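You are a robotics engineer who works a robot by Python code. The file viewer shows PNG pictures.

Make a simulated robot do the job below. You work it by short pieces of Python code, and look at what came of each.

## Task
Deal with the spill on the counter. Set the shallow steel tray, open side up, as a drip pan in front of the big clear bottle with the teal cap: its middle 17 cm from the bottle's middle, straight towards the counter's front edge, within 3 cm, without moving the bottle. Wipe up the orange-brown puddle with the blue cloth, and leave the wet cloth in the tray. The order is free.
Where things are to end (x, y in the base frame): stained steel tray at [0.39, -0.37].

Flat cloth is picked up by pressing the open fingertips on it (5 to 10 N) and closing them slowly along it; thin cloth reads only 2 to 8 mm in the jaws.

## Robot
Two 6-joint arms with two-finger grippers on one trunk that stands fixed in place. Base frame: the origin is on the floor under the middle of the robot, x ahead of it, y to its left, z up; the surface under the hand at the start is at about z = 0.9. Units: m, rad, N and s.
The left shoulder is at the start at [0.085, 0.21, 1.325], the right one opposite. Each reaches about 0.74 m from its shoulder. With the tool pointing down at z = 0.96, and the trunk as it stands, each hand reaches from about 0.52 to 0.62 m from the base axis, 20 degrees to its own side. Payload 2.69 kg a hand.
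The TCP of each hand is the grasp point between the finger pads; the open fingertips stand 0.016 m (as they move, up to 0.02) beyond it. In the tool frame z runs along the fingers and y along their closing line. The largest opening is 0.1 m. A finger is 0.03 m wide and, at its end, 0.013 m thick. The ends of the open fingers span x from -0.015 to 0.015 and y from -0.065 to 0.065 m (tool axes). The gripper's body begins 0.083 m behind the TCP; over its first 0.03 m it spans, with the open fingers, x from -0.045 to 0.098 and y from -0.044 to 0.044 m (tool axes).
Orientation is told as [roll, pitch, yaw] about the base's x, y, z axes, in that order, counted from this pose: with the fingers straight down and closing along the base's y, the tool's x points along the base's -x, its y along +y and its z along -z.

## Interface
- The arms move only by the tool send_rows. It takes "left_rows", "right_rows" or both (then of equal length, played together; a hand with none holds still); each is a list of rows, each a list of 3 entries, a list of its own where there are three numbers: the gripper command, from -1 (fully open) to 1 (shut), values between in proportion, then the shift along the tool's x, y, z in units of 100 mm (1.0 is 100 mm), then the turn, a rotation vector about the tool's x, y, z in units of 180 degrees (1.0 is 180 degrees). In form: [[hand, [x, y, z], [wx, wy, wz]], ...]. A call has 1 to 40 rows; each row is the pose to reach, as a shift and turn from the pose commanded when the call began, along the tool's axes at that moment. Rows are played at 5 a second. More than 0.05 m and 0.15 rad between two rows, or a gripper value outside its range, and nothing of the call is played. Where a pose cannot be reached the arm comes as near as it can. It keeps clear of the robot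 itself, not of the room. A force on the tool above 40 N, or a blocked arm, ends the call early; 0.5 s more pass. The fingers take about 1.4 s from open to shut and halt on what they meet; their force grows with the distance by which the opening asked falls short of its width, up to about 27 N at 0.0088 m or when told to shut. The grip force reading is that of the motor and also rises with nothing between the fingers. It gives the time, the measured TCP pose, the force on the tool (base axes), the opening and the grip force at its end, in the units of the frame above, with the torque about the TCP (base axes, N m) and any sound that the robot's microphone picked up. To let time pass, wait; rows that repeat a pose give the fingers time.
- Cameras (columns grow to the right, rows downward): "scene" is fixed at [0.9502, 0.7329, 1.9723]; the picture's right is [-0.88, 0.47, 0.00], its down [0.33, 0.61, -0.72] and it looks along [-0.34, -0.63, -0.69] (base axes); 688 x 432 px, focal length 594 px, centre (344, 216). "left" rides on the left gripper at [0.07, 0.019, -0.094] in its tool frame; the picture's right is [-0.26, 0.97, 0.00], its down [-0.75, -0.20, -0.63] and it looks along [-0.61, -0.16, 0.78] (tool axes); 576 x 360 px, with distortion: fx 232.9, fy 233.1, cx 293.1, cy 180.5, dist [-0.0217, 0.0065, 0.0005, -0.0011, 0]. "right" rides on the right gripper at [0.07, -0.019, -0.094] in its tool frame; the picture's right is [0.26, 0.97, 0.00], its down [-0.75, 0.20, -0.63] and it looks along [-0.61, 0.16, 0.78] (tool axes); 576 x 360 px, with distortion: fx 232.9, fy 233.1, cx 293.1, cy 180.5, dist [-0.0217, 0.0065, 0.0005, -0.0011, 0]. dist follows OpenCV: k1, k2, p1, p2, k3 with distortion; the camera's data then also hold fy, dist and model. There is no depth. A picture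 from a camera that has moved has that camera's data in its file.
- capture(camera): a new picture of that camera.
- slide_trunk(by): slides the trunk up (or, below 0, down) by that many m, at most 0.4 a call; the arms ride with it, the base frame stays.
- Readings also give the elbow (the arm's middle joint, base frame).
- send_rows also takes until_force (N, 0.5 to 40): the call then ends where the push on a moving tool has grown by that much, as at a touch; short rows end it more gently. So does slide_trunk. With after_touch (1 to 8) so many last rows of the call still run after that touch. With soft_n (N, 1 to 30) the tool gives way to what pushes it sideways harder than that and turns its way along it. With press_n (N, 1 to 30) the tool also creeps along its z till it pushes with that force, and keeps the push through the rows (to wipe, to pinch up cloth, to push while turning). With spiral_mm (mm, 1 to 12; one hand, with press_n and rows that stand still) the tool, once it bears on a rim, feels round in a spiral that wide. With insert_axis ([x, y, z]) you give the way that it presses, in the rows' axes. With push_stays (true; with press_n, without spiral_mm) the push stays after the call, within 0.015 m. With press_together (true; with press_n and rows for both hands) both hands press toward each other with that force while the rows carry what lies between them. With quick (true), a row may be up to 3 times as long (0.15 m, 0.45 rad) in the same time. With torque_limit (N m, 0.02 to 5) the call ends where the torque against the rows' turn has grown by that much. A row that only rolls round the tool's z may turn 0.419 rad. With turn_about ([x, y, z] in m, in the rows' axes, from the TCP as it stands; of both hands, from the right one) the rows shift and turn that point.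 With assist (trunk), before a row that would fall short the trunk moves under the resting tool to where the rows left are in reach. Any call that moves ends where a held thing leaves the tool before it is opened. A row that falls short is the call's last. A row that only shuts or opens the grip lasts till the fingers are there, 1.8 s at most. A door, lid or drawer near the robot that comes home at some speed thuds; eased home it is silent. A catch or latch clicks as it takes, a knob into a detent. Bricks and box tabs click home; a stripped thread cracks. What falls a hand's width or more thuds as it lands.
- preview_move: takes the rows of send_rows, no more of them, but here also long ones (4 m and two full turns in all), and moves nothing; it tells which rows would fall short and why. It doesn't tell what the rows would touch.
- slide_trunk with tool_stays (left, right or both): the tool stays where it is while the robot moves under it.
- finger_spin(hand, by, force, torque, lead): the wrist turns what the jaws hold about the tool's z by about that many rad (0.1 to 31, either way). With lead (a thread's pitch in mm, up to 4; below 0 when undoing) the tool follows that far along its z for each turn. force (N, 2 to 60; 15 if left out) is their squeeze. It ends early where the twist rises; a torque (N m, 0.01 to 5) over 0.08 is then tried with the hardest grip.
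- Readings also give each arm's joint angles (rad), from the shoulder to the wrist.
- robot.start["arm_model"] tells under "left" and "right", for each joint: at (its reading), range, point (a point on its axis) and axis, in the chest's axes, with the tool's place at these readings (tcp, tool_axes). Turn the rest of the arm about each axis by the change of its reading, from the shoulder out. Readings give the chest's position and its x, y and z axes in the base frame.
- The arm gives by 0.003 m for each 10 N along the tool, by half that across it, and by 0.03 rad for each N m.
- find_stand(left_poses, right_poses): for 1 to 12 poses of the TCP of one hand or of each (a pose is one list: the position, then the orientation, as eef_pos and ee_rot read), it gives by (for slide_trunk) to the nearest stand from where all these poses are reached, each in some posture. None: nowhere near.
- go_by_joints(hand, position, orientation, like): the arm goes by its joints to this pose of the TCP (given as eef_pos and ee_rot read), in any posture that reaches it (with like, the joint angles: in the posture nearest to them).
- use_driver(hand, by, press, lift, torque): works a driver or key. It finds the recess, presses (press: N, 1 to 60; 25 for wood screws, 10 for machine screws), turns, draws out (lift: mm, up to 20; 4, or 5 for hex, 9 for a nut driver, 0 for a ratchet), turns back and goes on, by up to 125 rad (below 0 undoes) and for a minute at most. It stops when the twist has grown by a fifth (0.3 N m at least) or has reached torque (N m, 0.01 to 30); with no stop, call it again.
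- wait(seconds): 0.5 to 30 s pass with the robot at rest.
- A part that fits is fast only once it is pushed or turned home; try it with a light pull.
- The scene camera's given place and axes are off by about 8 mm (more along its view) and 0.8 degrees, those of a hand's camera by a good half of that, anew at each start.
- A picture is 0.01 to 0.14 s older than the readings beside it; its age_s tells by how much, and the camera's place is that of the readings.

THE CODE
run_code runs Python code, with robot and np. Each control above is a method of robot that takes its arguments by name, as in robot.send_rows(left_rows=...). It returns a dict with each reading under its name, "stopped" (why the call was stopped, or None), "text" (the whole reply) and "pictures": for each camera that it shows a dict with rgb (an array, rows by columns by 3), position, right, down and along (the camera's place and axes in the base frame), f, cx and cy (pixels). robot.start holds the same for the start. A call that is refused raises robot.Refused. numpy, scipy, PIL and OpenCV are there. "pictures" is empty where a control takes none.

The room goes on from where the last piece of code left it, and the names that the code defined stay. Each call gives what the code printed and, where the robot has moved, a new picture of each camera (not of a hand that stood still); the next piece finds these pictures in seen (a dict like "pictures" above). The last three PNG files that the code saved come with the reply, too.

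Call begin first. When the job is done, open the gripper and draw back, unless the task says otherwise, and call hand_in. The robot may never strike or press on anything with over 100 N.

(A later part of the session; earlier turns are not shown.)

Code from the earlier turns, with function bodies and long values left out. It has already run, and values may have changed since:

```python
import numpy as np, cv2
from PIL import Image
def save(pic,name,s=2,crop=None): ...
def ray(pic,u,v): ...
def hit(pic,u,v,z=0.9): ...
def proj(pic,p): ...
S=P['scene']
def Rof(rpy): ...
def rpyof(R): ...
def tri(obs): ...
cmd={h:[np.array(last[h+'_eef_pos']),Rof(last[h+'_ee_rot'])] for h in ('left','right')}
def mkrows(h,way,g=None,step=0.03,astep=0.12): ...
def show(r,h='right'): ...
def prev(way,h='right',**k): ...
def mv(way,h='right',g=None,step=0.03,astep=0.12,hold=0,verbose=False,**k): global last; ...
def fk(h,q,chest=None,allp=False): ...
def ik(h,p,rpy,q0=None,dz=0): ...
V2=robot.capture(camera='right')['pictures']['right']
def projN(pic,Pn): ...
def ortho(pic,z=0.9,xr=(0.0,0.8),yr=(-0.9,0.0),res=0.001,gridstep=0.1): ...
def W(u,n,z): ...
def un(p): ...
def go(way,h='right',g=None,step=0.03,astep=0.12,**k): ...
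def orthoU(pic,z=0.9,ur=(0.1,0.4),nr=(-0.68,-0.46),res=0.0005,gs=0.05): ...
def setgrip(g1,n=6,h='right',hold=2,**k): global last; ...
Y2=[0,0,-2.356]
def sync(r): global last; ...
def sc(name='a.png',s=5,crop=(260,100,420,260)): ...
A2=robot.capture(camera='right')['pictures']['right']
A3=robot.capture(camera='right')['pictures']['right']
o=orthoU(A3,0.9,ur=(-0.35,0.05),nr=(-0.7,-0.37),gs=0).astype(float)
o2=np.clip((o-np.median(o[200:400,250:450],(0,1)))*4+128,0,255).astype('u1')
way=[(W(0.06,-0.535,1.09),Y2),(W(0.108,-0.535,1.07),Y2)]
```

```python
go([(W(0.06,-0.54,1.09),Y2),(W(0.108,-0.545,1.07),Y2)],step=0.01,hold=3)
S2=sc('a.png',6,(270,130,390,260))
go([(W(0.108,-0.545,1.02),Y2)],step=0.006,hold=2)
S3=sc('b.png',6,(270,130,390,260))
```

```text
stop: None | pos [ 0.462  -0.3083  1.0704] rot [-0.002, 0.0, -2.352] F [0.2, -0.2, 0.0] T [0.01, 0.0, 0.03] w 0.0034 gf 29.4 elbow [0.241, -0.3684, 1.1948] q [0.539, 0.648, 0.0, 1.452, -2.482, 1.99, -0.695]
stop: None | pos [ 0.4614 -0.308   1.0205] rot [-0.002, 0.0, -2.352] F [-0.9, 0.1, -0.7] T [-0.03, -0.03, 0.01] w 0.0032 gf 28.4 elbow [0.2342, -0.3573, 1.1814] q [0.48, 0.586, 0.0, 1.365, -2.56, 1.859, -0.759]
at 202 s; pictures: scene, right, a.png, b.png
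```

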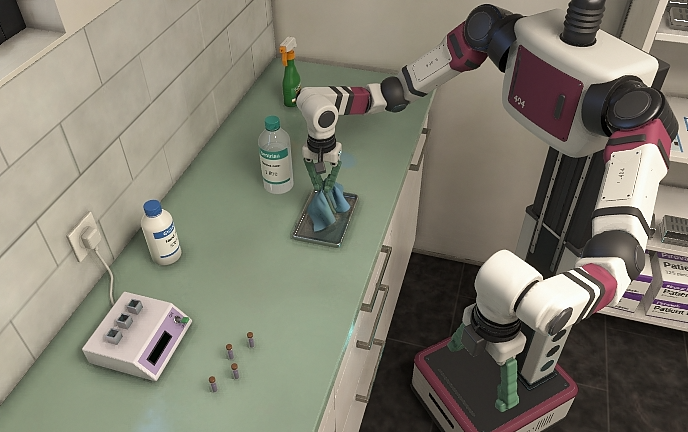

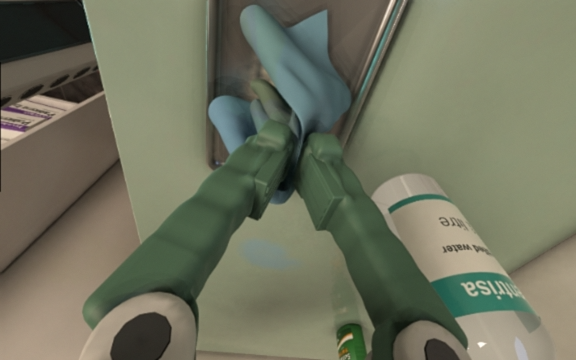

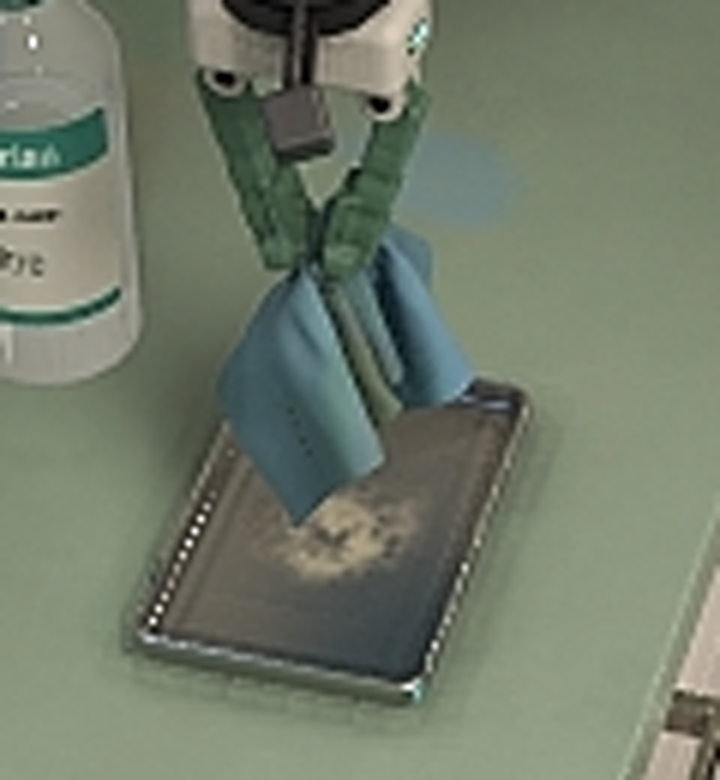

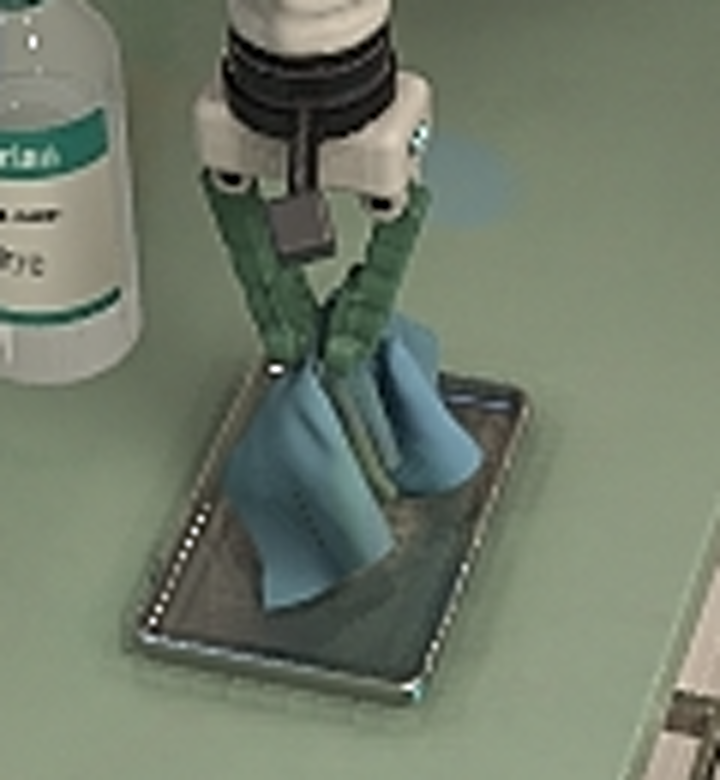

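```python
go([(W(0.116,-0.541,0.985),Y2)],step=0.005,hold=2)
S2=sc('a.png',6,(270,130,390,260))
go([(W(0.118,-0.539,0.96),Y2)],step=0.005,hold=2)
S3=sc('b.png',6,(270,130,390,260))
```

```text
stop: None | pos [ 0.4643 -0.3     0.985 ] rot [-0.002, 0.0, -2.352] F [-0.2, -0.1, 0.2] T [0.01, -0.03, -0.02] w 0.0028 gf 27.4 elbow [0.2295, -0.3455, 1.1676] q [0.463, 0.522, 0.0, 1.283, -2.632, 1.763, -0.794]
stop: None | pos [ 0.4633 -0.2965  0.96  ] rot [-0.002, 0.0, -2.352] F [0.4, -0.6, -0.3] T [-0.01, 0.04, 0.01] w 0.0028 gf 26.4 elbow [0.2268, -0.3336, 1.1584] q [0.449, 0.489, 0.0, 1.218, -2.667, 1.688, -0.82]
at 210 s; pictures: scene, right, a.png, b.png
```

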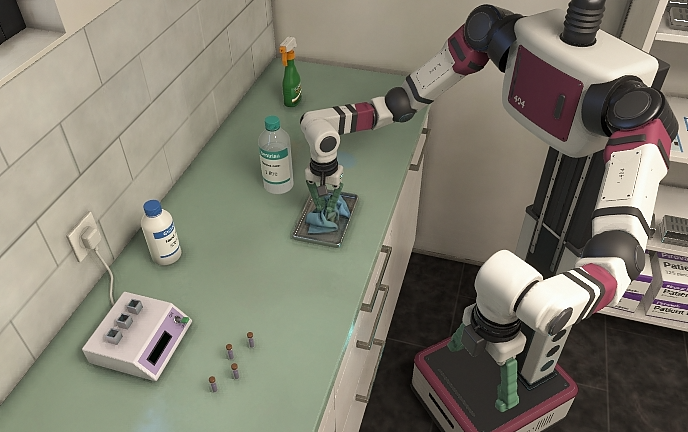

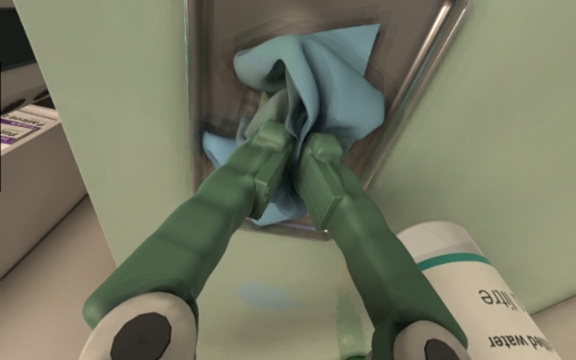

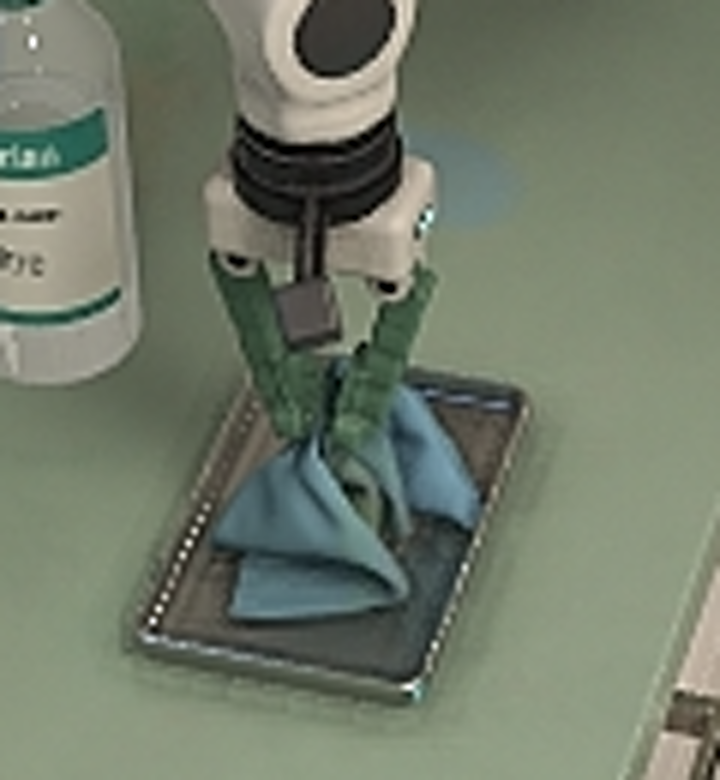

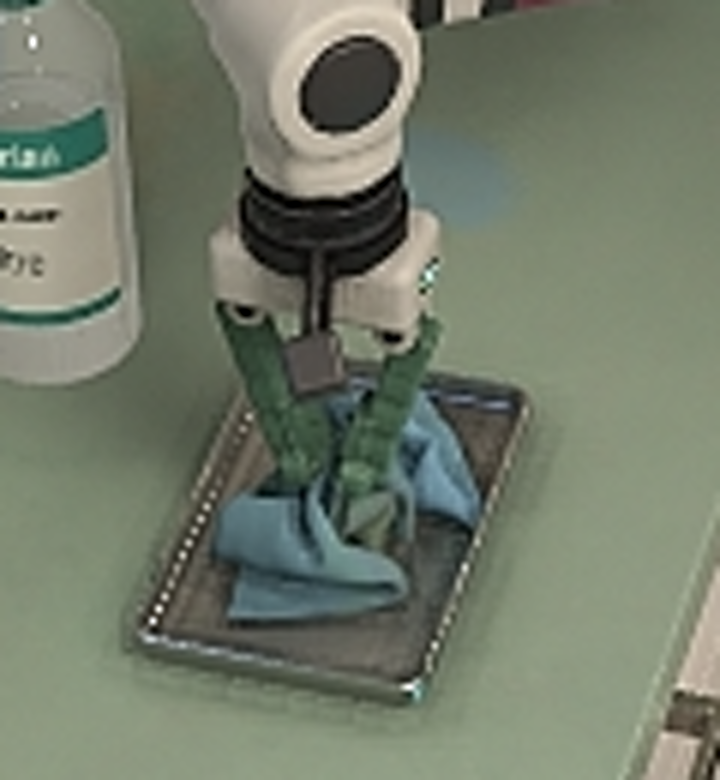

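```python
go([(W(0.119,-0.538,0.94),Y2)],step=0.004,until_force=3,hold=1)
go([(cmd['right'][0],Y2)],g=0.7,hold=2)
go([(cmd['right'][0],Y2)],g=0.1,hold=3)
go([(W(0.119,-0.538,1.02),Y2)],step=0.008,hold=2)
S3=sc('b.png',6,(270,130,390,260))
```

```text
stop: None | pos [ 0.4635 -0.294   0.9408] rot [-0.002, 0.0, -2.352] F [-0.6, -0.2, 0.1] T [0.01, -0.02, 0.01] w 0.0028 gf 26.4 elbow [0.2259, -0.3274, 1.1564] q [0.443, 0.461, 0.0, 1.161, -2.693, 1.625, -0.84]
stop: None | pos [ 0.4635 -0.2941  0.9408] rot [-0.002, 0.0, -2.352] F [0.3, -0.8, 0.7] T [-0.02, 0.03, 0.02] w 0.0149 gf 0.0 elbow [0.2259, -0.3274, 1.1564] q [0.443, 0.463, 0.0, 1.159, -2.693, 1.625, -0.84]
stop: None | pos [ 0.4636 -0.294   0.9407] rot [-0.002, 0.0, -2.352] F [0.2, -1.2, -0.3] T [0.0, 0.02, -0.01] w 0.0446 gf 0.1 elbow [0.2259, -0.3274, 1.1564] q [0.443, 0.461, 0.0, 1.159, -2.693, 1.623, -0.84]
stop: None | pos [ 0.4647 -0.2958  1.0203] rot [-0.002, 0.0, -2.352] F [0.9, -0.9, -0.1] T [0.03, 0.02, 0.0] w 0.0446 gf 0.1 elbow [0.2336, -0.3509, 1.1766] q [0.49, 0.553, 0.0, 1.375, -2.59, 1.873, -0.744]
at 218 s; pictures: scene, right, b.png
```

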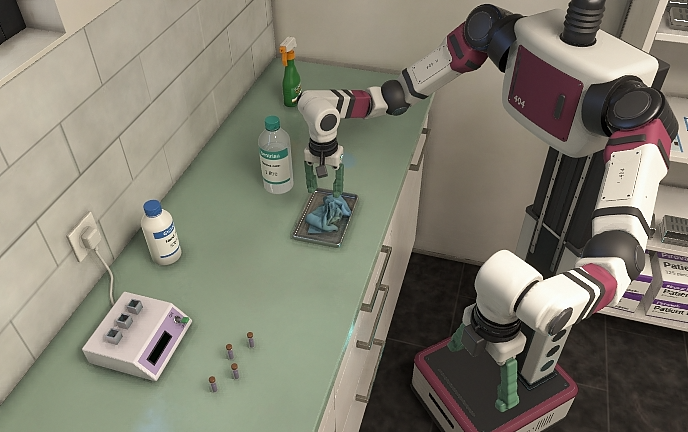

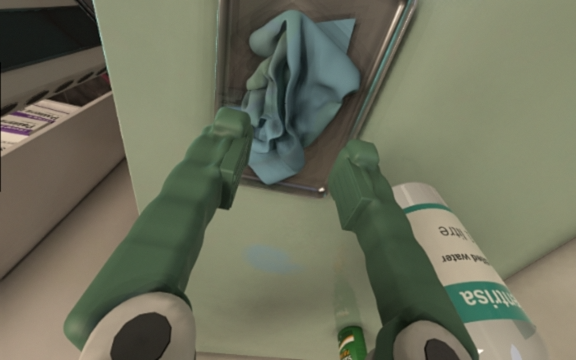

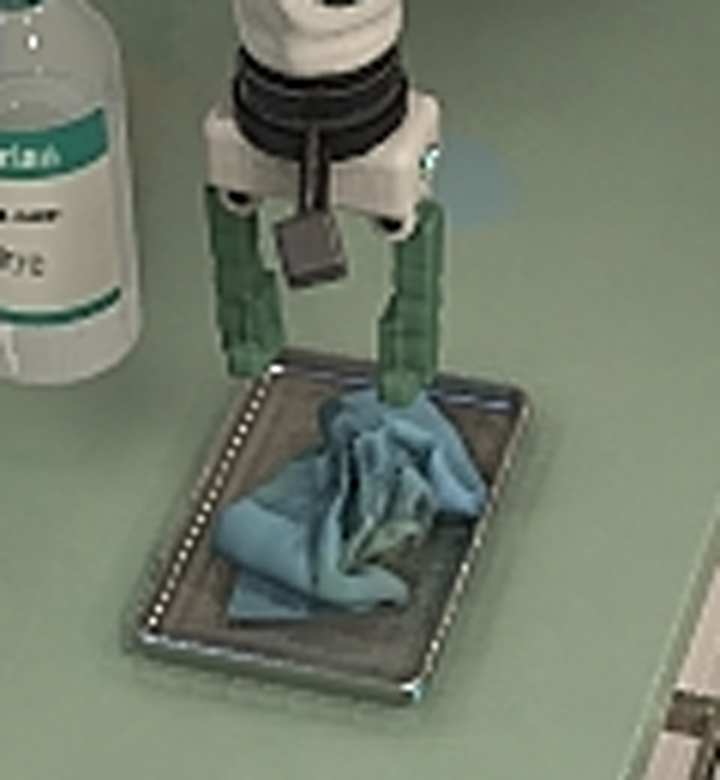

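```python
go([(W(0.05,-0.51,1.05),[0,0,-1.7]),(W(0.0,-0.49,1.05),[0,0,-1.1])],g=-1,hold=3)
C1=robot.capture(camera='right')['pictures']['right']
Image.fromarray(orthoU(C1,0.915,ur=(-0.3,0.3),nr=(-0.8,-0.4))).save('a.png')
for dz in (-0.06,-0.09,-0.12):
    for (u,n,z) in [(0.245,-0.535,0.97),(0.245,-0.535,0.923),(0.13,-0.535,0.923),(0.14,-0.535,0.98)]:
        print(dz,u,n,z,*ik('right',W(u,n,z),Y2,dz=dz))
```

```text
stop: None | pos [ 0.3462 -0.348   1.0522] rot [0.002, 0.003, -1.1] F [0.4, -0.1, 0.0] T [-0.02, 0.01, 0.01] w 0.0995 gf 0.0 elbow [0.1301, -0.4386, 1.2022] q [0.133, 0.915, 0.0, 1.829, -2.178, 1.848, -1.789]
-0.06 0.245 -0.535 0.97 [ 0.84  0.31  0.    0.91 -2.83  1.75 -0.74] 0.0 [ 0.32 -0.26  1.16]
-0.06 0.245 -0.535 0.923 [ 0.84  0.28  0.    0.73 -2.85  1.56 -0.78] 0.0 [ 0.32 -0.26  1.16]
-0.06 0.13 -0.535 0.923 [ 0.48  0.48  0.    1.27 -2.67  1.77 -0.78] 0.0 [ 0.23 -0.33  1.11]
-0.06 0.14 -0.535 0.98 [ 0.56  0.52  0.    1.37 -2.62  1.93 -0.72] 0.0 [ 0.25 -0.34  1.12]
-0.09 0.245 -0.535 0.97 [ 0.87  0.33  0.    0.98 -2.81  1.84 -0.72] 0.0 [ 0.32 -0.27  1.14]
-0.09 0.245 -0.535 0.923 [ 0.84  0.3   0.    0.85 -2.84  1.68 -0.75] 0.0 [ 0.32 -0.26  1.13]
-0.09 0.13 -0.535 0.923 [ 0.51  0.52  0.    1.35 -2.63  1.86 -0.75] 0.0 [ 0.24 -0.34  1.08]
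-0.09 0.14 -0.535 0.98 [ 0.59  0.56  0.    1.42 -2.57  2.01 -0.68] 0.0012 [ 0.26 -0.34  1.11]
-0.12 0.245 -0.535 0.97 [ 0.9   0.35  0.    1.04 -2.78  1.93 -0.7 ] 0.0 [ 0.33 -0.27  1.12]
-0.12 0.245 -0.535 0.923 [ 0.85  0.32  0.    0.94 -2.82  1.79 -0.73] 0.0 [ 0.32 -0.27  1.1 ]
-0.12 0.13 -0.535 0.923 [ 0.54  0.55  0.    1.41 -2.59  1.94 -0.71] 0.0 [ 0.25 -0.35  1.06]
-0.12 0.14 -0.535 0.98 [ 0.61  0.62  0.    1.45 -2.47  2.01 -0.65] 0.0145 [ 0.26 -0.36  1.09]
at 221 s; pictures: scene, right, a.png
```

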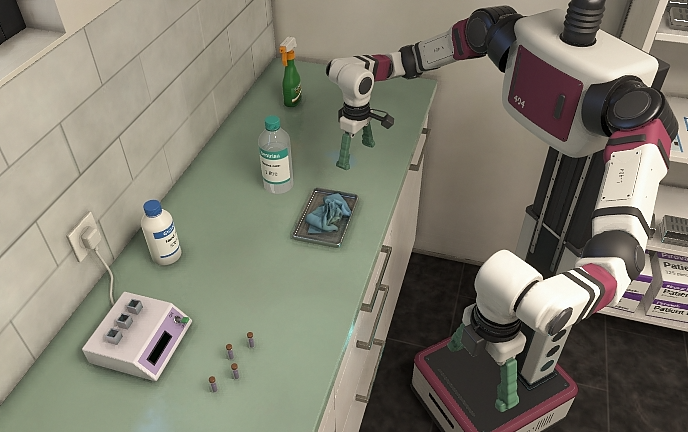

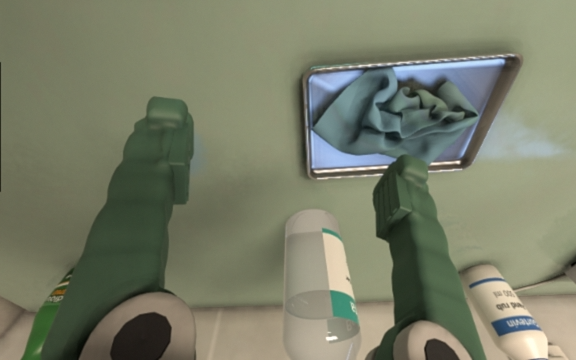

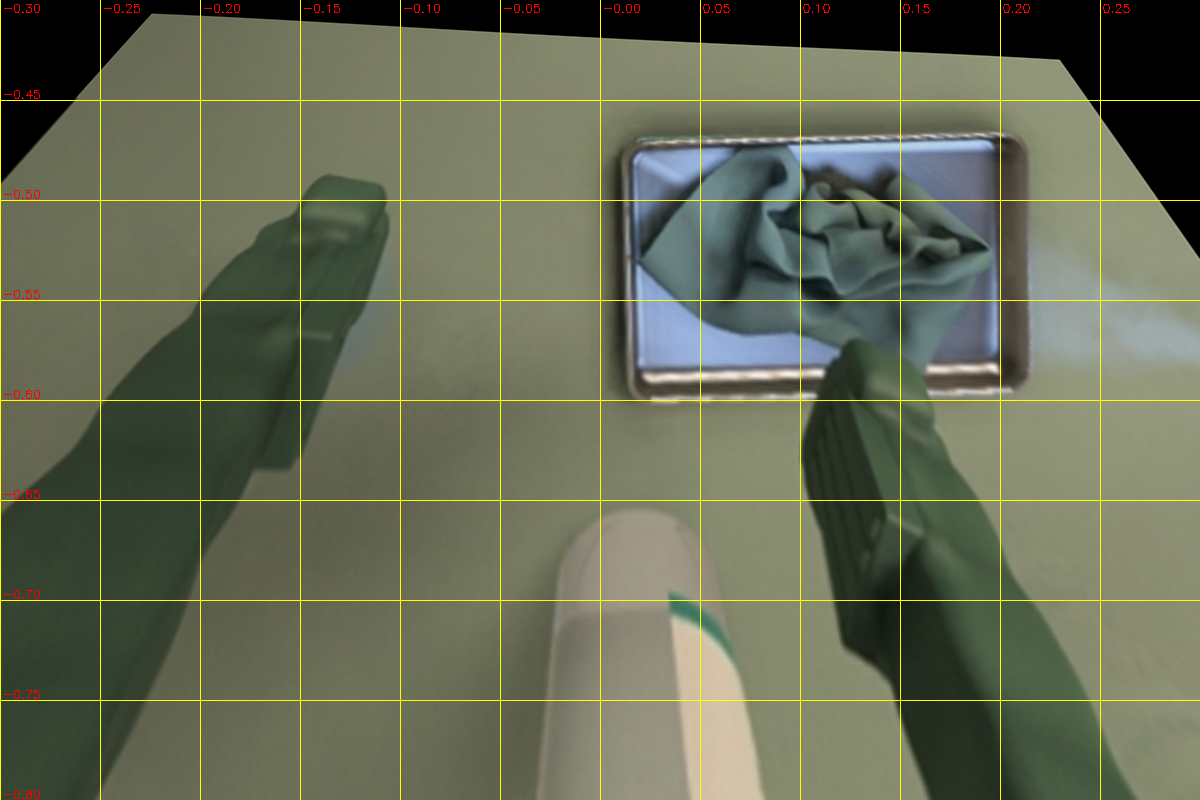

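```python
way=[(W(0.06,-0.53,1.05),[0,0,-1.8]),(W(0.14,-0.545,1.05),Y2),(W(0.243,-0.545,1.05),Y2)]
go(way,g=-0.3,step=0.02,hold=2)
r=robot.slide_trunk(by=-0.08); sync(r); show(r); print(r['chest position'],un(r['right_eef_pos']))
C2=robot.capture(camera='right')['pictures']['right']
Image.fromarray(orthoU(C2,0.915,ur=(-0.05,0.3),nr=(-0.7,-0.4))).save('a.png')
```

```text
stop: None | pos [ 0.5551 -0.214   1.0514] rot [-0.005, 0.001, -2.359] F [-0.2, -0.6, 0.2] T [0.02, 0.0, 0.0] w 0.0647 gf 0.1 elbow [0.3246, -0.2702, 1.2332] q [0.88, 0.346, 0.0, 0.904, -2.801, 1.785, -0.747]
stop: None | pos [ 0.5583 -0.2115  0.9717] rot [-0.003, 0.002, -2.359] F [-0.2, -0.3, 0.2] T [0.01, 0.01, -0.03] w 0.0647 gf 0.0 elbow [0.3251, -0.2695, 1.1514] q [0.88, 0.344, 0.0, 0.906, -2.801, 1.787, -0.745]
[0.0004, 0.0005, 1.2963] [ 0.2452 -0.5443  0.9717]
at 227 s; pictures: scene, right, left, a.png
```

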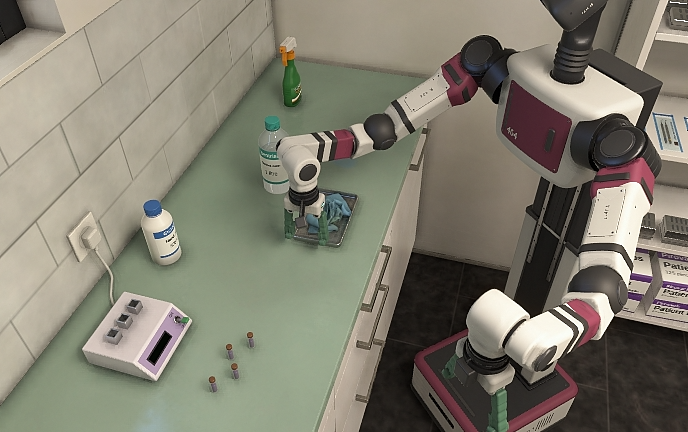

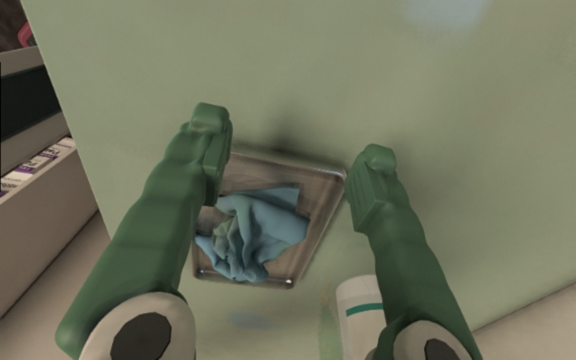

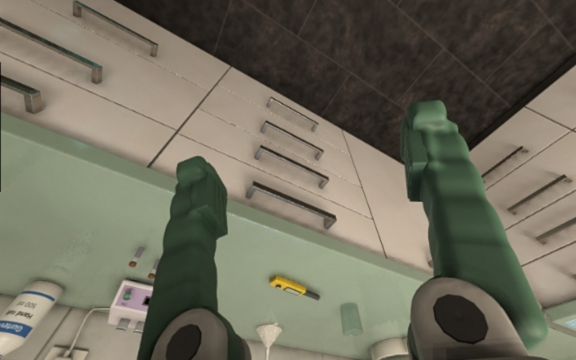

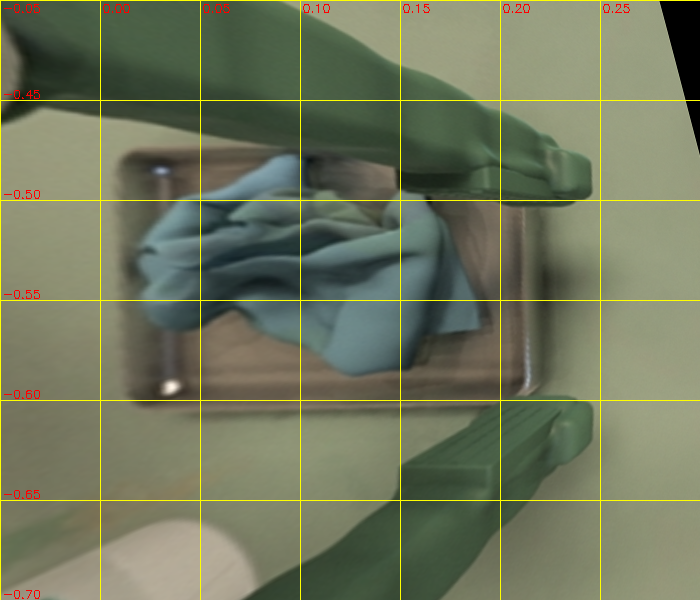

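```python
r=robot.slide_trunk(by=-0.03); sync(r); show(r); print(r['chest position'],un(r['right_eef_pos']))
go([(W(0.243,-0.541,0.9225),Y2)],step=0.003,until_force=3,hold=1)
go([(W(0.18,-0.539,0.9225),Y2)],step=0.004,until_force=6,hold=2)
C3=robot.capture(camera='right')['pictures']['right']
Image.fromarray(orthoU(C3,0.915,ur=(-0.1,0.3),nr=(-0.7,-0.4))).save('a.png')
```

```text
stop: None | pos [ 0.5566 -0.2135  0.9417] rot [-0.003, 0.001, -2.359] F [0.4, 0.0, 0.0] T [0.0, -0.06, 0.0] w 0.0647 gf 0.1 elbow [0.3223, -0.2692, 1.1222] q [0.878, 0.344, 0.0, 0.904, -2.803, 1.785, -0.747]
[-0.0009, 0.0002, 1.2668] [ 0.2426 -0.5445  0.9417]
stop: None | pos [ 0.554  -0.2103  0.9212] rot [-0.003, 0.001, -2.359] F [-0.3, -0.2, 0.3] T [0.01, -0.03, 0.01] w 0.0647 gf 0.1 elbow [0.3186, -0.2664, 1.1152] q [0.857, 0.325, 0.0, 0.873, -2.817, 1.731, -0.752]
stop: None | pos [ 0.5087 -0.2538  0.9224] rot [-0.005, 0.001, -2.359] F [-0.3, -0.1, -1.0] T [-0.03, -0.01, 0.0] w 0.0647 gf 0.0 elbow [0.2771, -0.309, 1.0819] q [0.66, 0.435, 0.0, 1.197, -2.714, 1.864, -0.744]
at 233 s; pictures: scene, right, left, a.png
```

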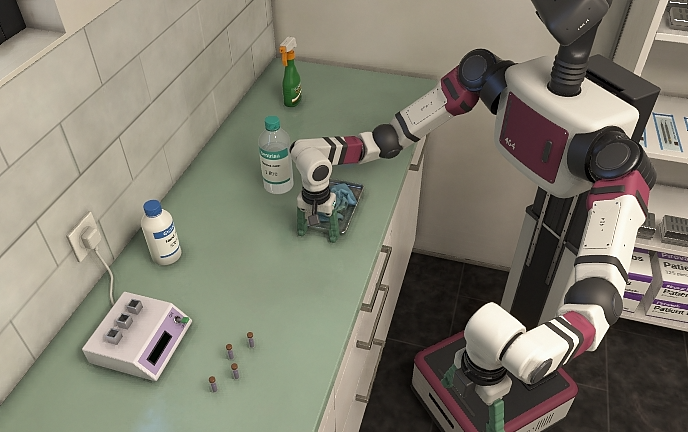

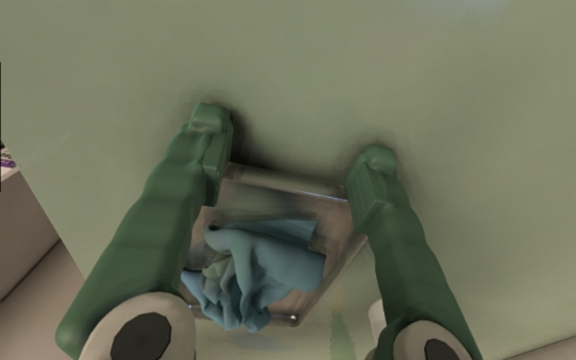

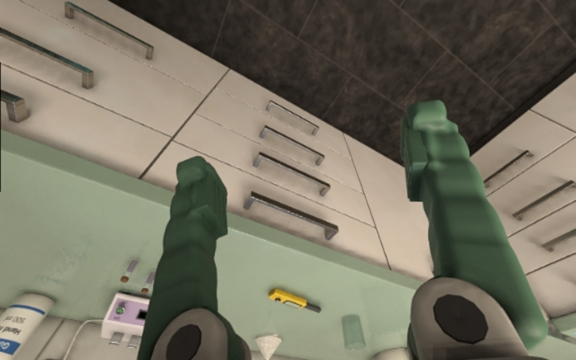

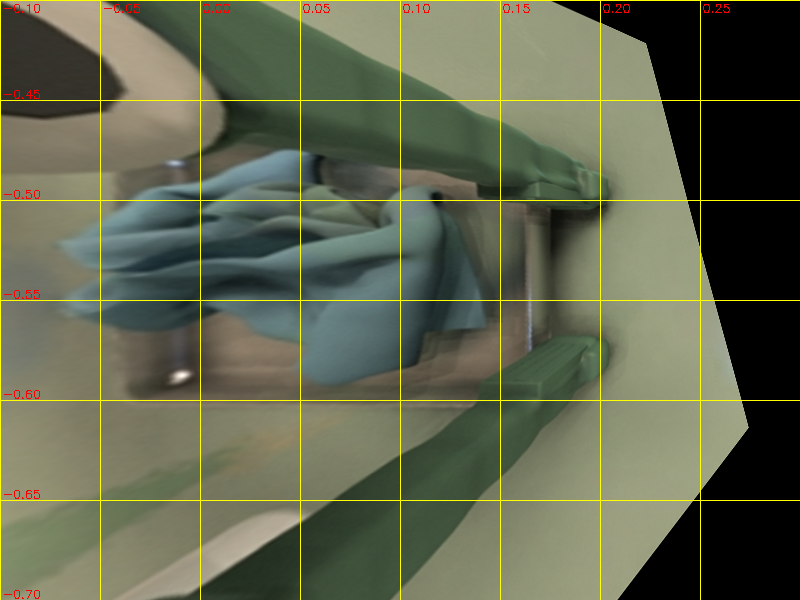

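```python
go([(W(0.131,-0.539,0.9225),Y2)],step=0.004,until_force=6,hold=2)
go([(W(0.147,-0.539,0.925),Y2),(W(0.15,-0.539,0.95),Y2)],step=0.006,hold=1)
r=robot.slide_trunk(by=0.10); sync(r); show(r); print(r['chest position'],un(r['right_eef_pos']))
go([(W(0.06,-0.51,1.05),[0,0,-1.7]),(W(0.0,-0.47,1.05),[0,0,-0.95])],g=-1,hold=3)
C4=robot.capture(camera='right')['pictures']['right']
Image.fromarray(orthoU(C4,0.916,ur=(-0.3,0.3),nr=(-0.8,-0.37))).save('a.png')
sc('b.png');
```

```text
stop: None | pos [ 0.4733 -0.2877  0.9212] rot [-0.005, 0.001, -2.359] F [0.6, 0.1, -0.3] T [-0.01, -0.01, 0.0] w 0.0647 gf 0.0 elbow [0.245, -0.3417, 1.072] q [0.536, 0.538, 0.0, 1.354, -2.606, 1.901, -0.735]
stop: None | pos [ 0.4869 -0.2747  0.9491] rot [-0.003, 0.001, -2.359] F [0.2, 0.7, 0.8] T [-0.01, 0.02, -0.02] w 0.0647 gf 0.1 elbow [0.2662, -0.3339, 1.0905] q [0.614, 0.525, 0.0, 1.349, -2.615, 1.969, -0.709]
stop: None | pos [ 0.4888 -0.274   1.0486] rot [-0.005, 0.001, -2.359] F [0.1, 0.1, 0.5] T [-0.02, -0.01, -0.02] w 0.0647 gf 0.1 elbow [0.2695, -0.3347, 1.1852] q [0.618, 0.524, 0.0, 1.347, -2.615, 1.97, -0.709]
[-0.0008, -0.0004, 1.3663] [ 0.1519 -0.5394  1.0486]
stop: None | pos [ 0.3308 -0.3325  1.0513] rot [0.003, -0.007, -0.945] F [-0.2, 0.0, -0.3] T [0.0, 0.01, 0.02] w 0.0995 gf 0.1 elbow [0.1252, -0.4455, 1.1976] q [0.11, 0.925, 0.0, 1.937, -2.155, 1.883, -1.861]
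at 244 s; pictures: scene, right, left, a.png, b.png
```

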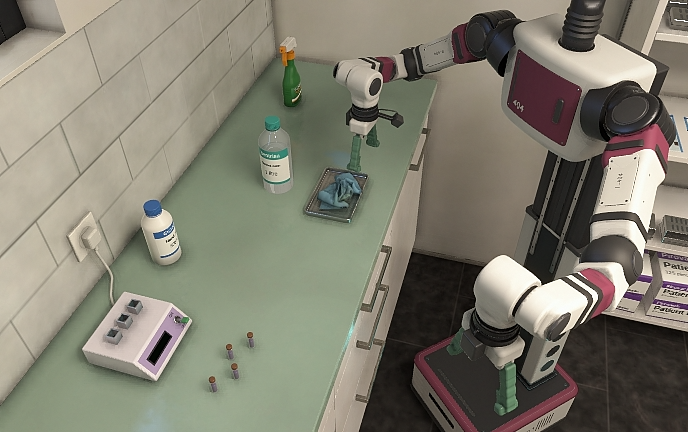

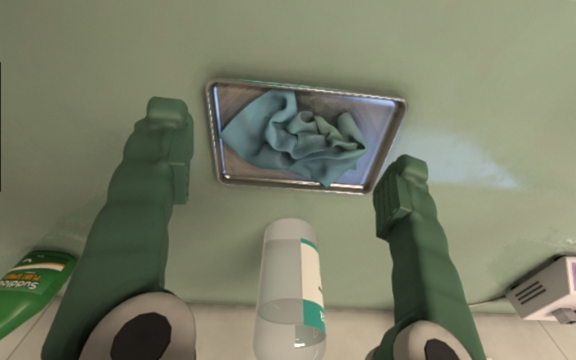

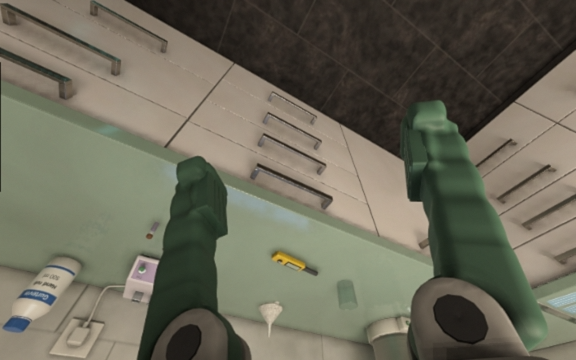

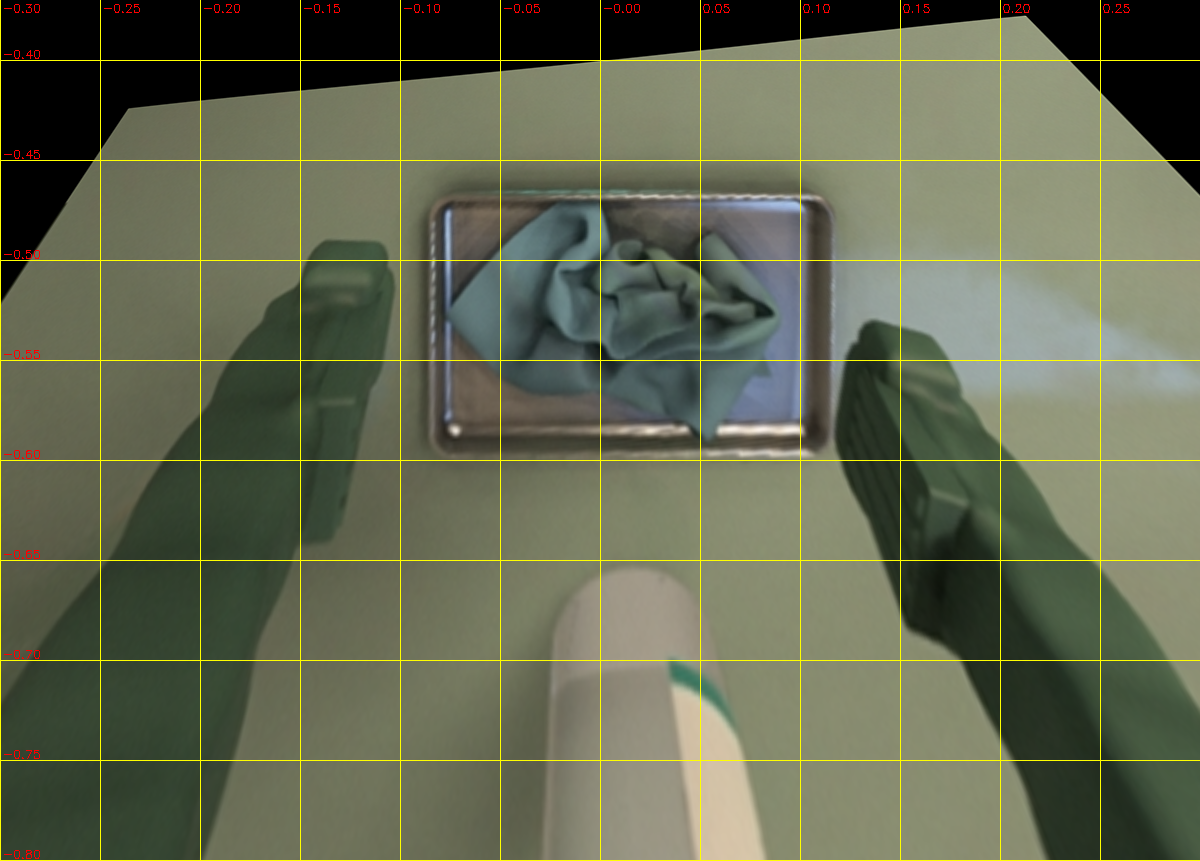

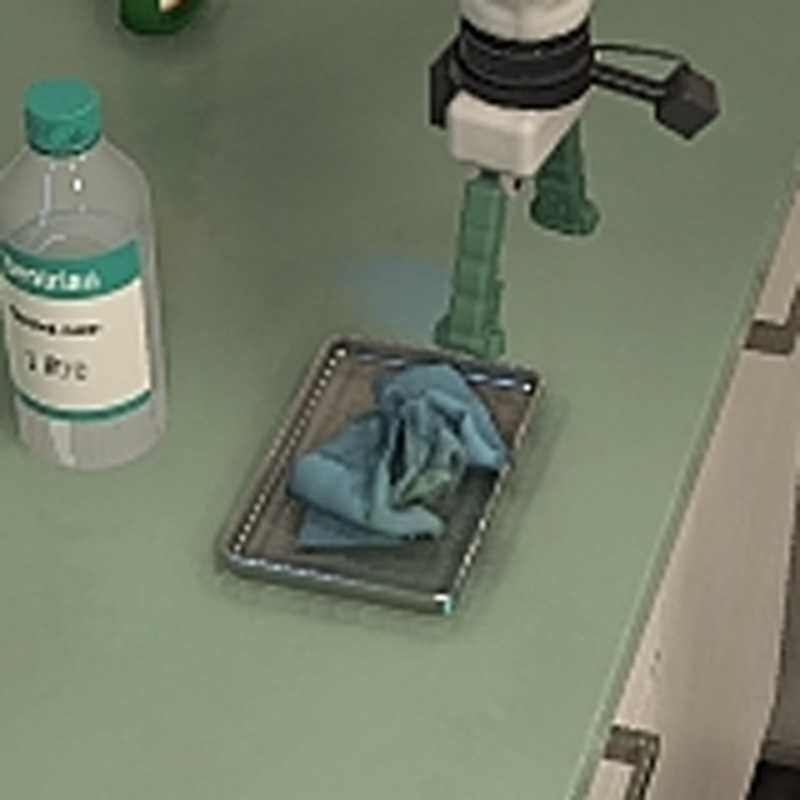

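```python
go([([0.2805,-0.35,1.12],[0,0,-1.6])],hold=3)
F=robot.capture(camera='right')['pictures']['right']
k=dict(z=0.9,ur=(-0.35,0.15),nr=(-0.7,-0.35),res=0.0007,gs=0)
Image.fromarray(np.hstack([orthoU(V2,**k),orthoU(F,**k)])).save('a.png')
p=robot.capture(camera='scene')['pictures']['scene']
d=np.abs(p['rgb'].astype(int)-S['rgb'].astype(int)).max(2)
Image.fromarray(np.clip(d*4,0,255).astype('u1')).resize((1376,864)).save('b.png')
print(W(0.0155,-0.532,0.9))
```

```text
stop: None | pos [ 0.2804 -0.3525  1.1199] rot [-0.001, -0.004, -1.598] F [0.5, 0.6, 0.2] T [0.03, 0.0, 0.03] w 0.0995 gf 0.1 elbow [0.0904, -0.4981, 1.3212] q [-0.042, 1.407, 0.0, 2.124, -1.733, 1.623, -1.012]
[ 0.38714096 -0.36522065  0.9       ]
at 246 s; pictures: scene, right, a.png, b.png
```

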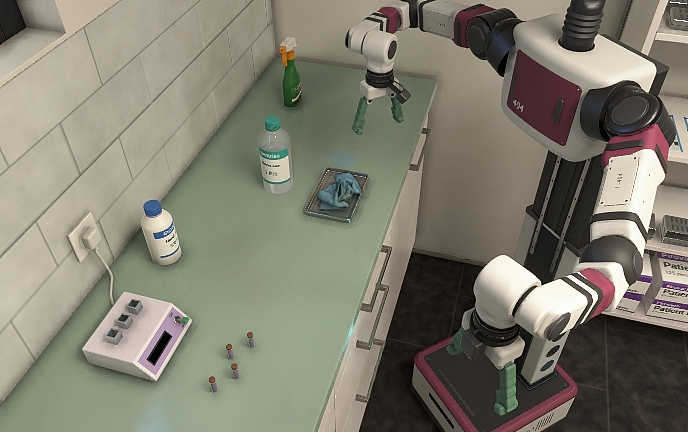

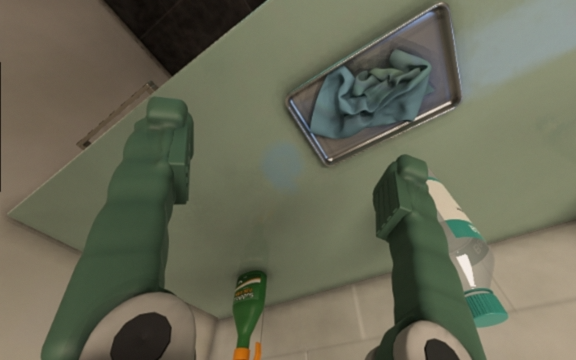

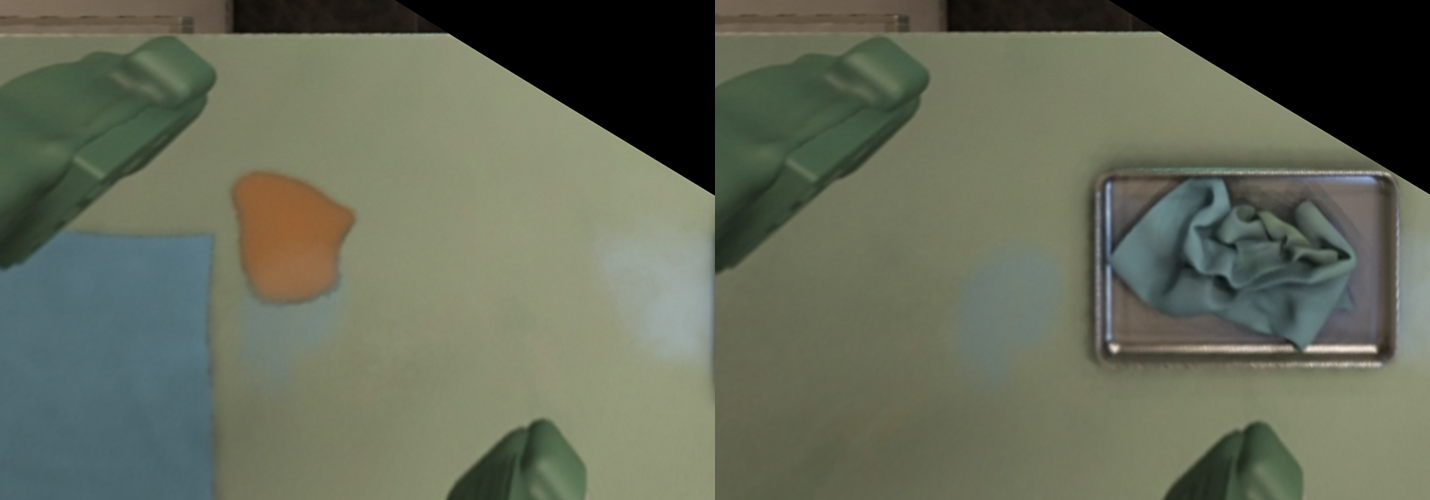

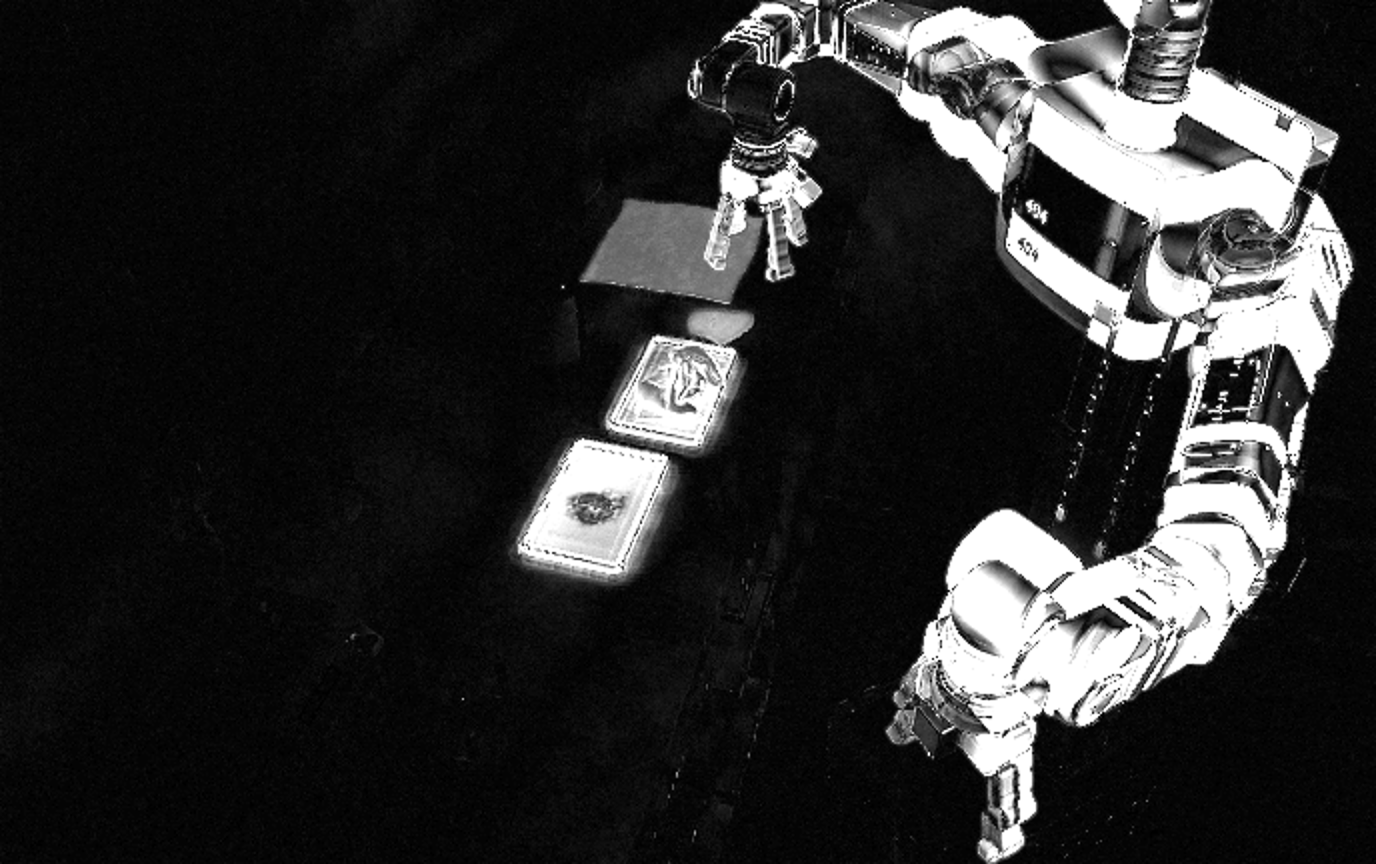

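Request:
hand_in()

```text
Handed in.
```

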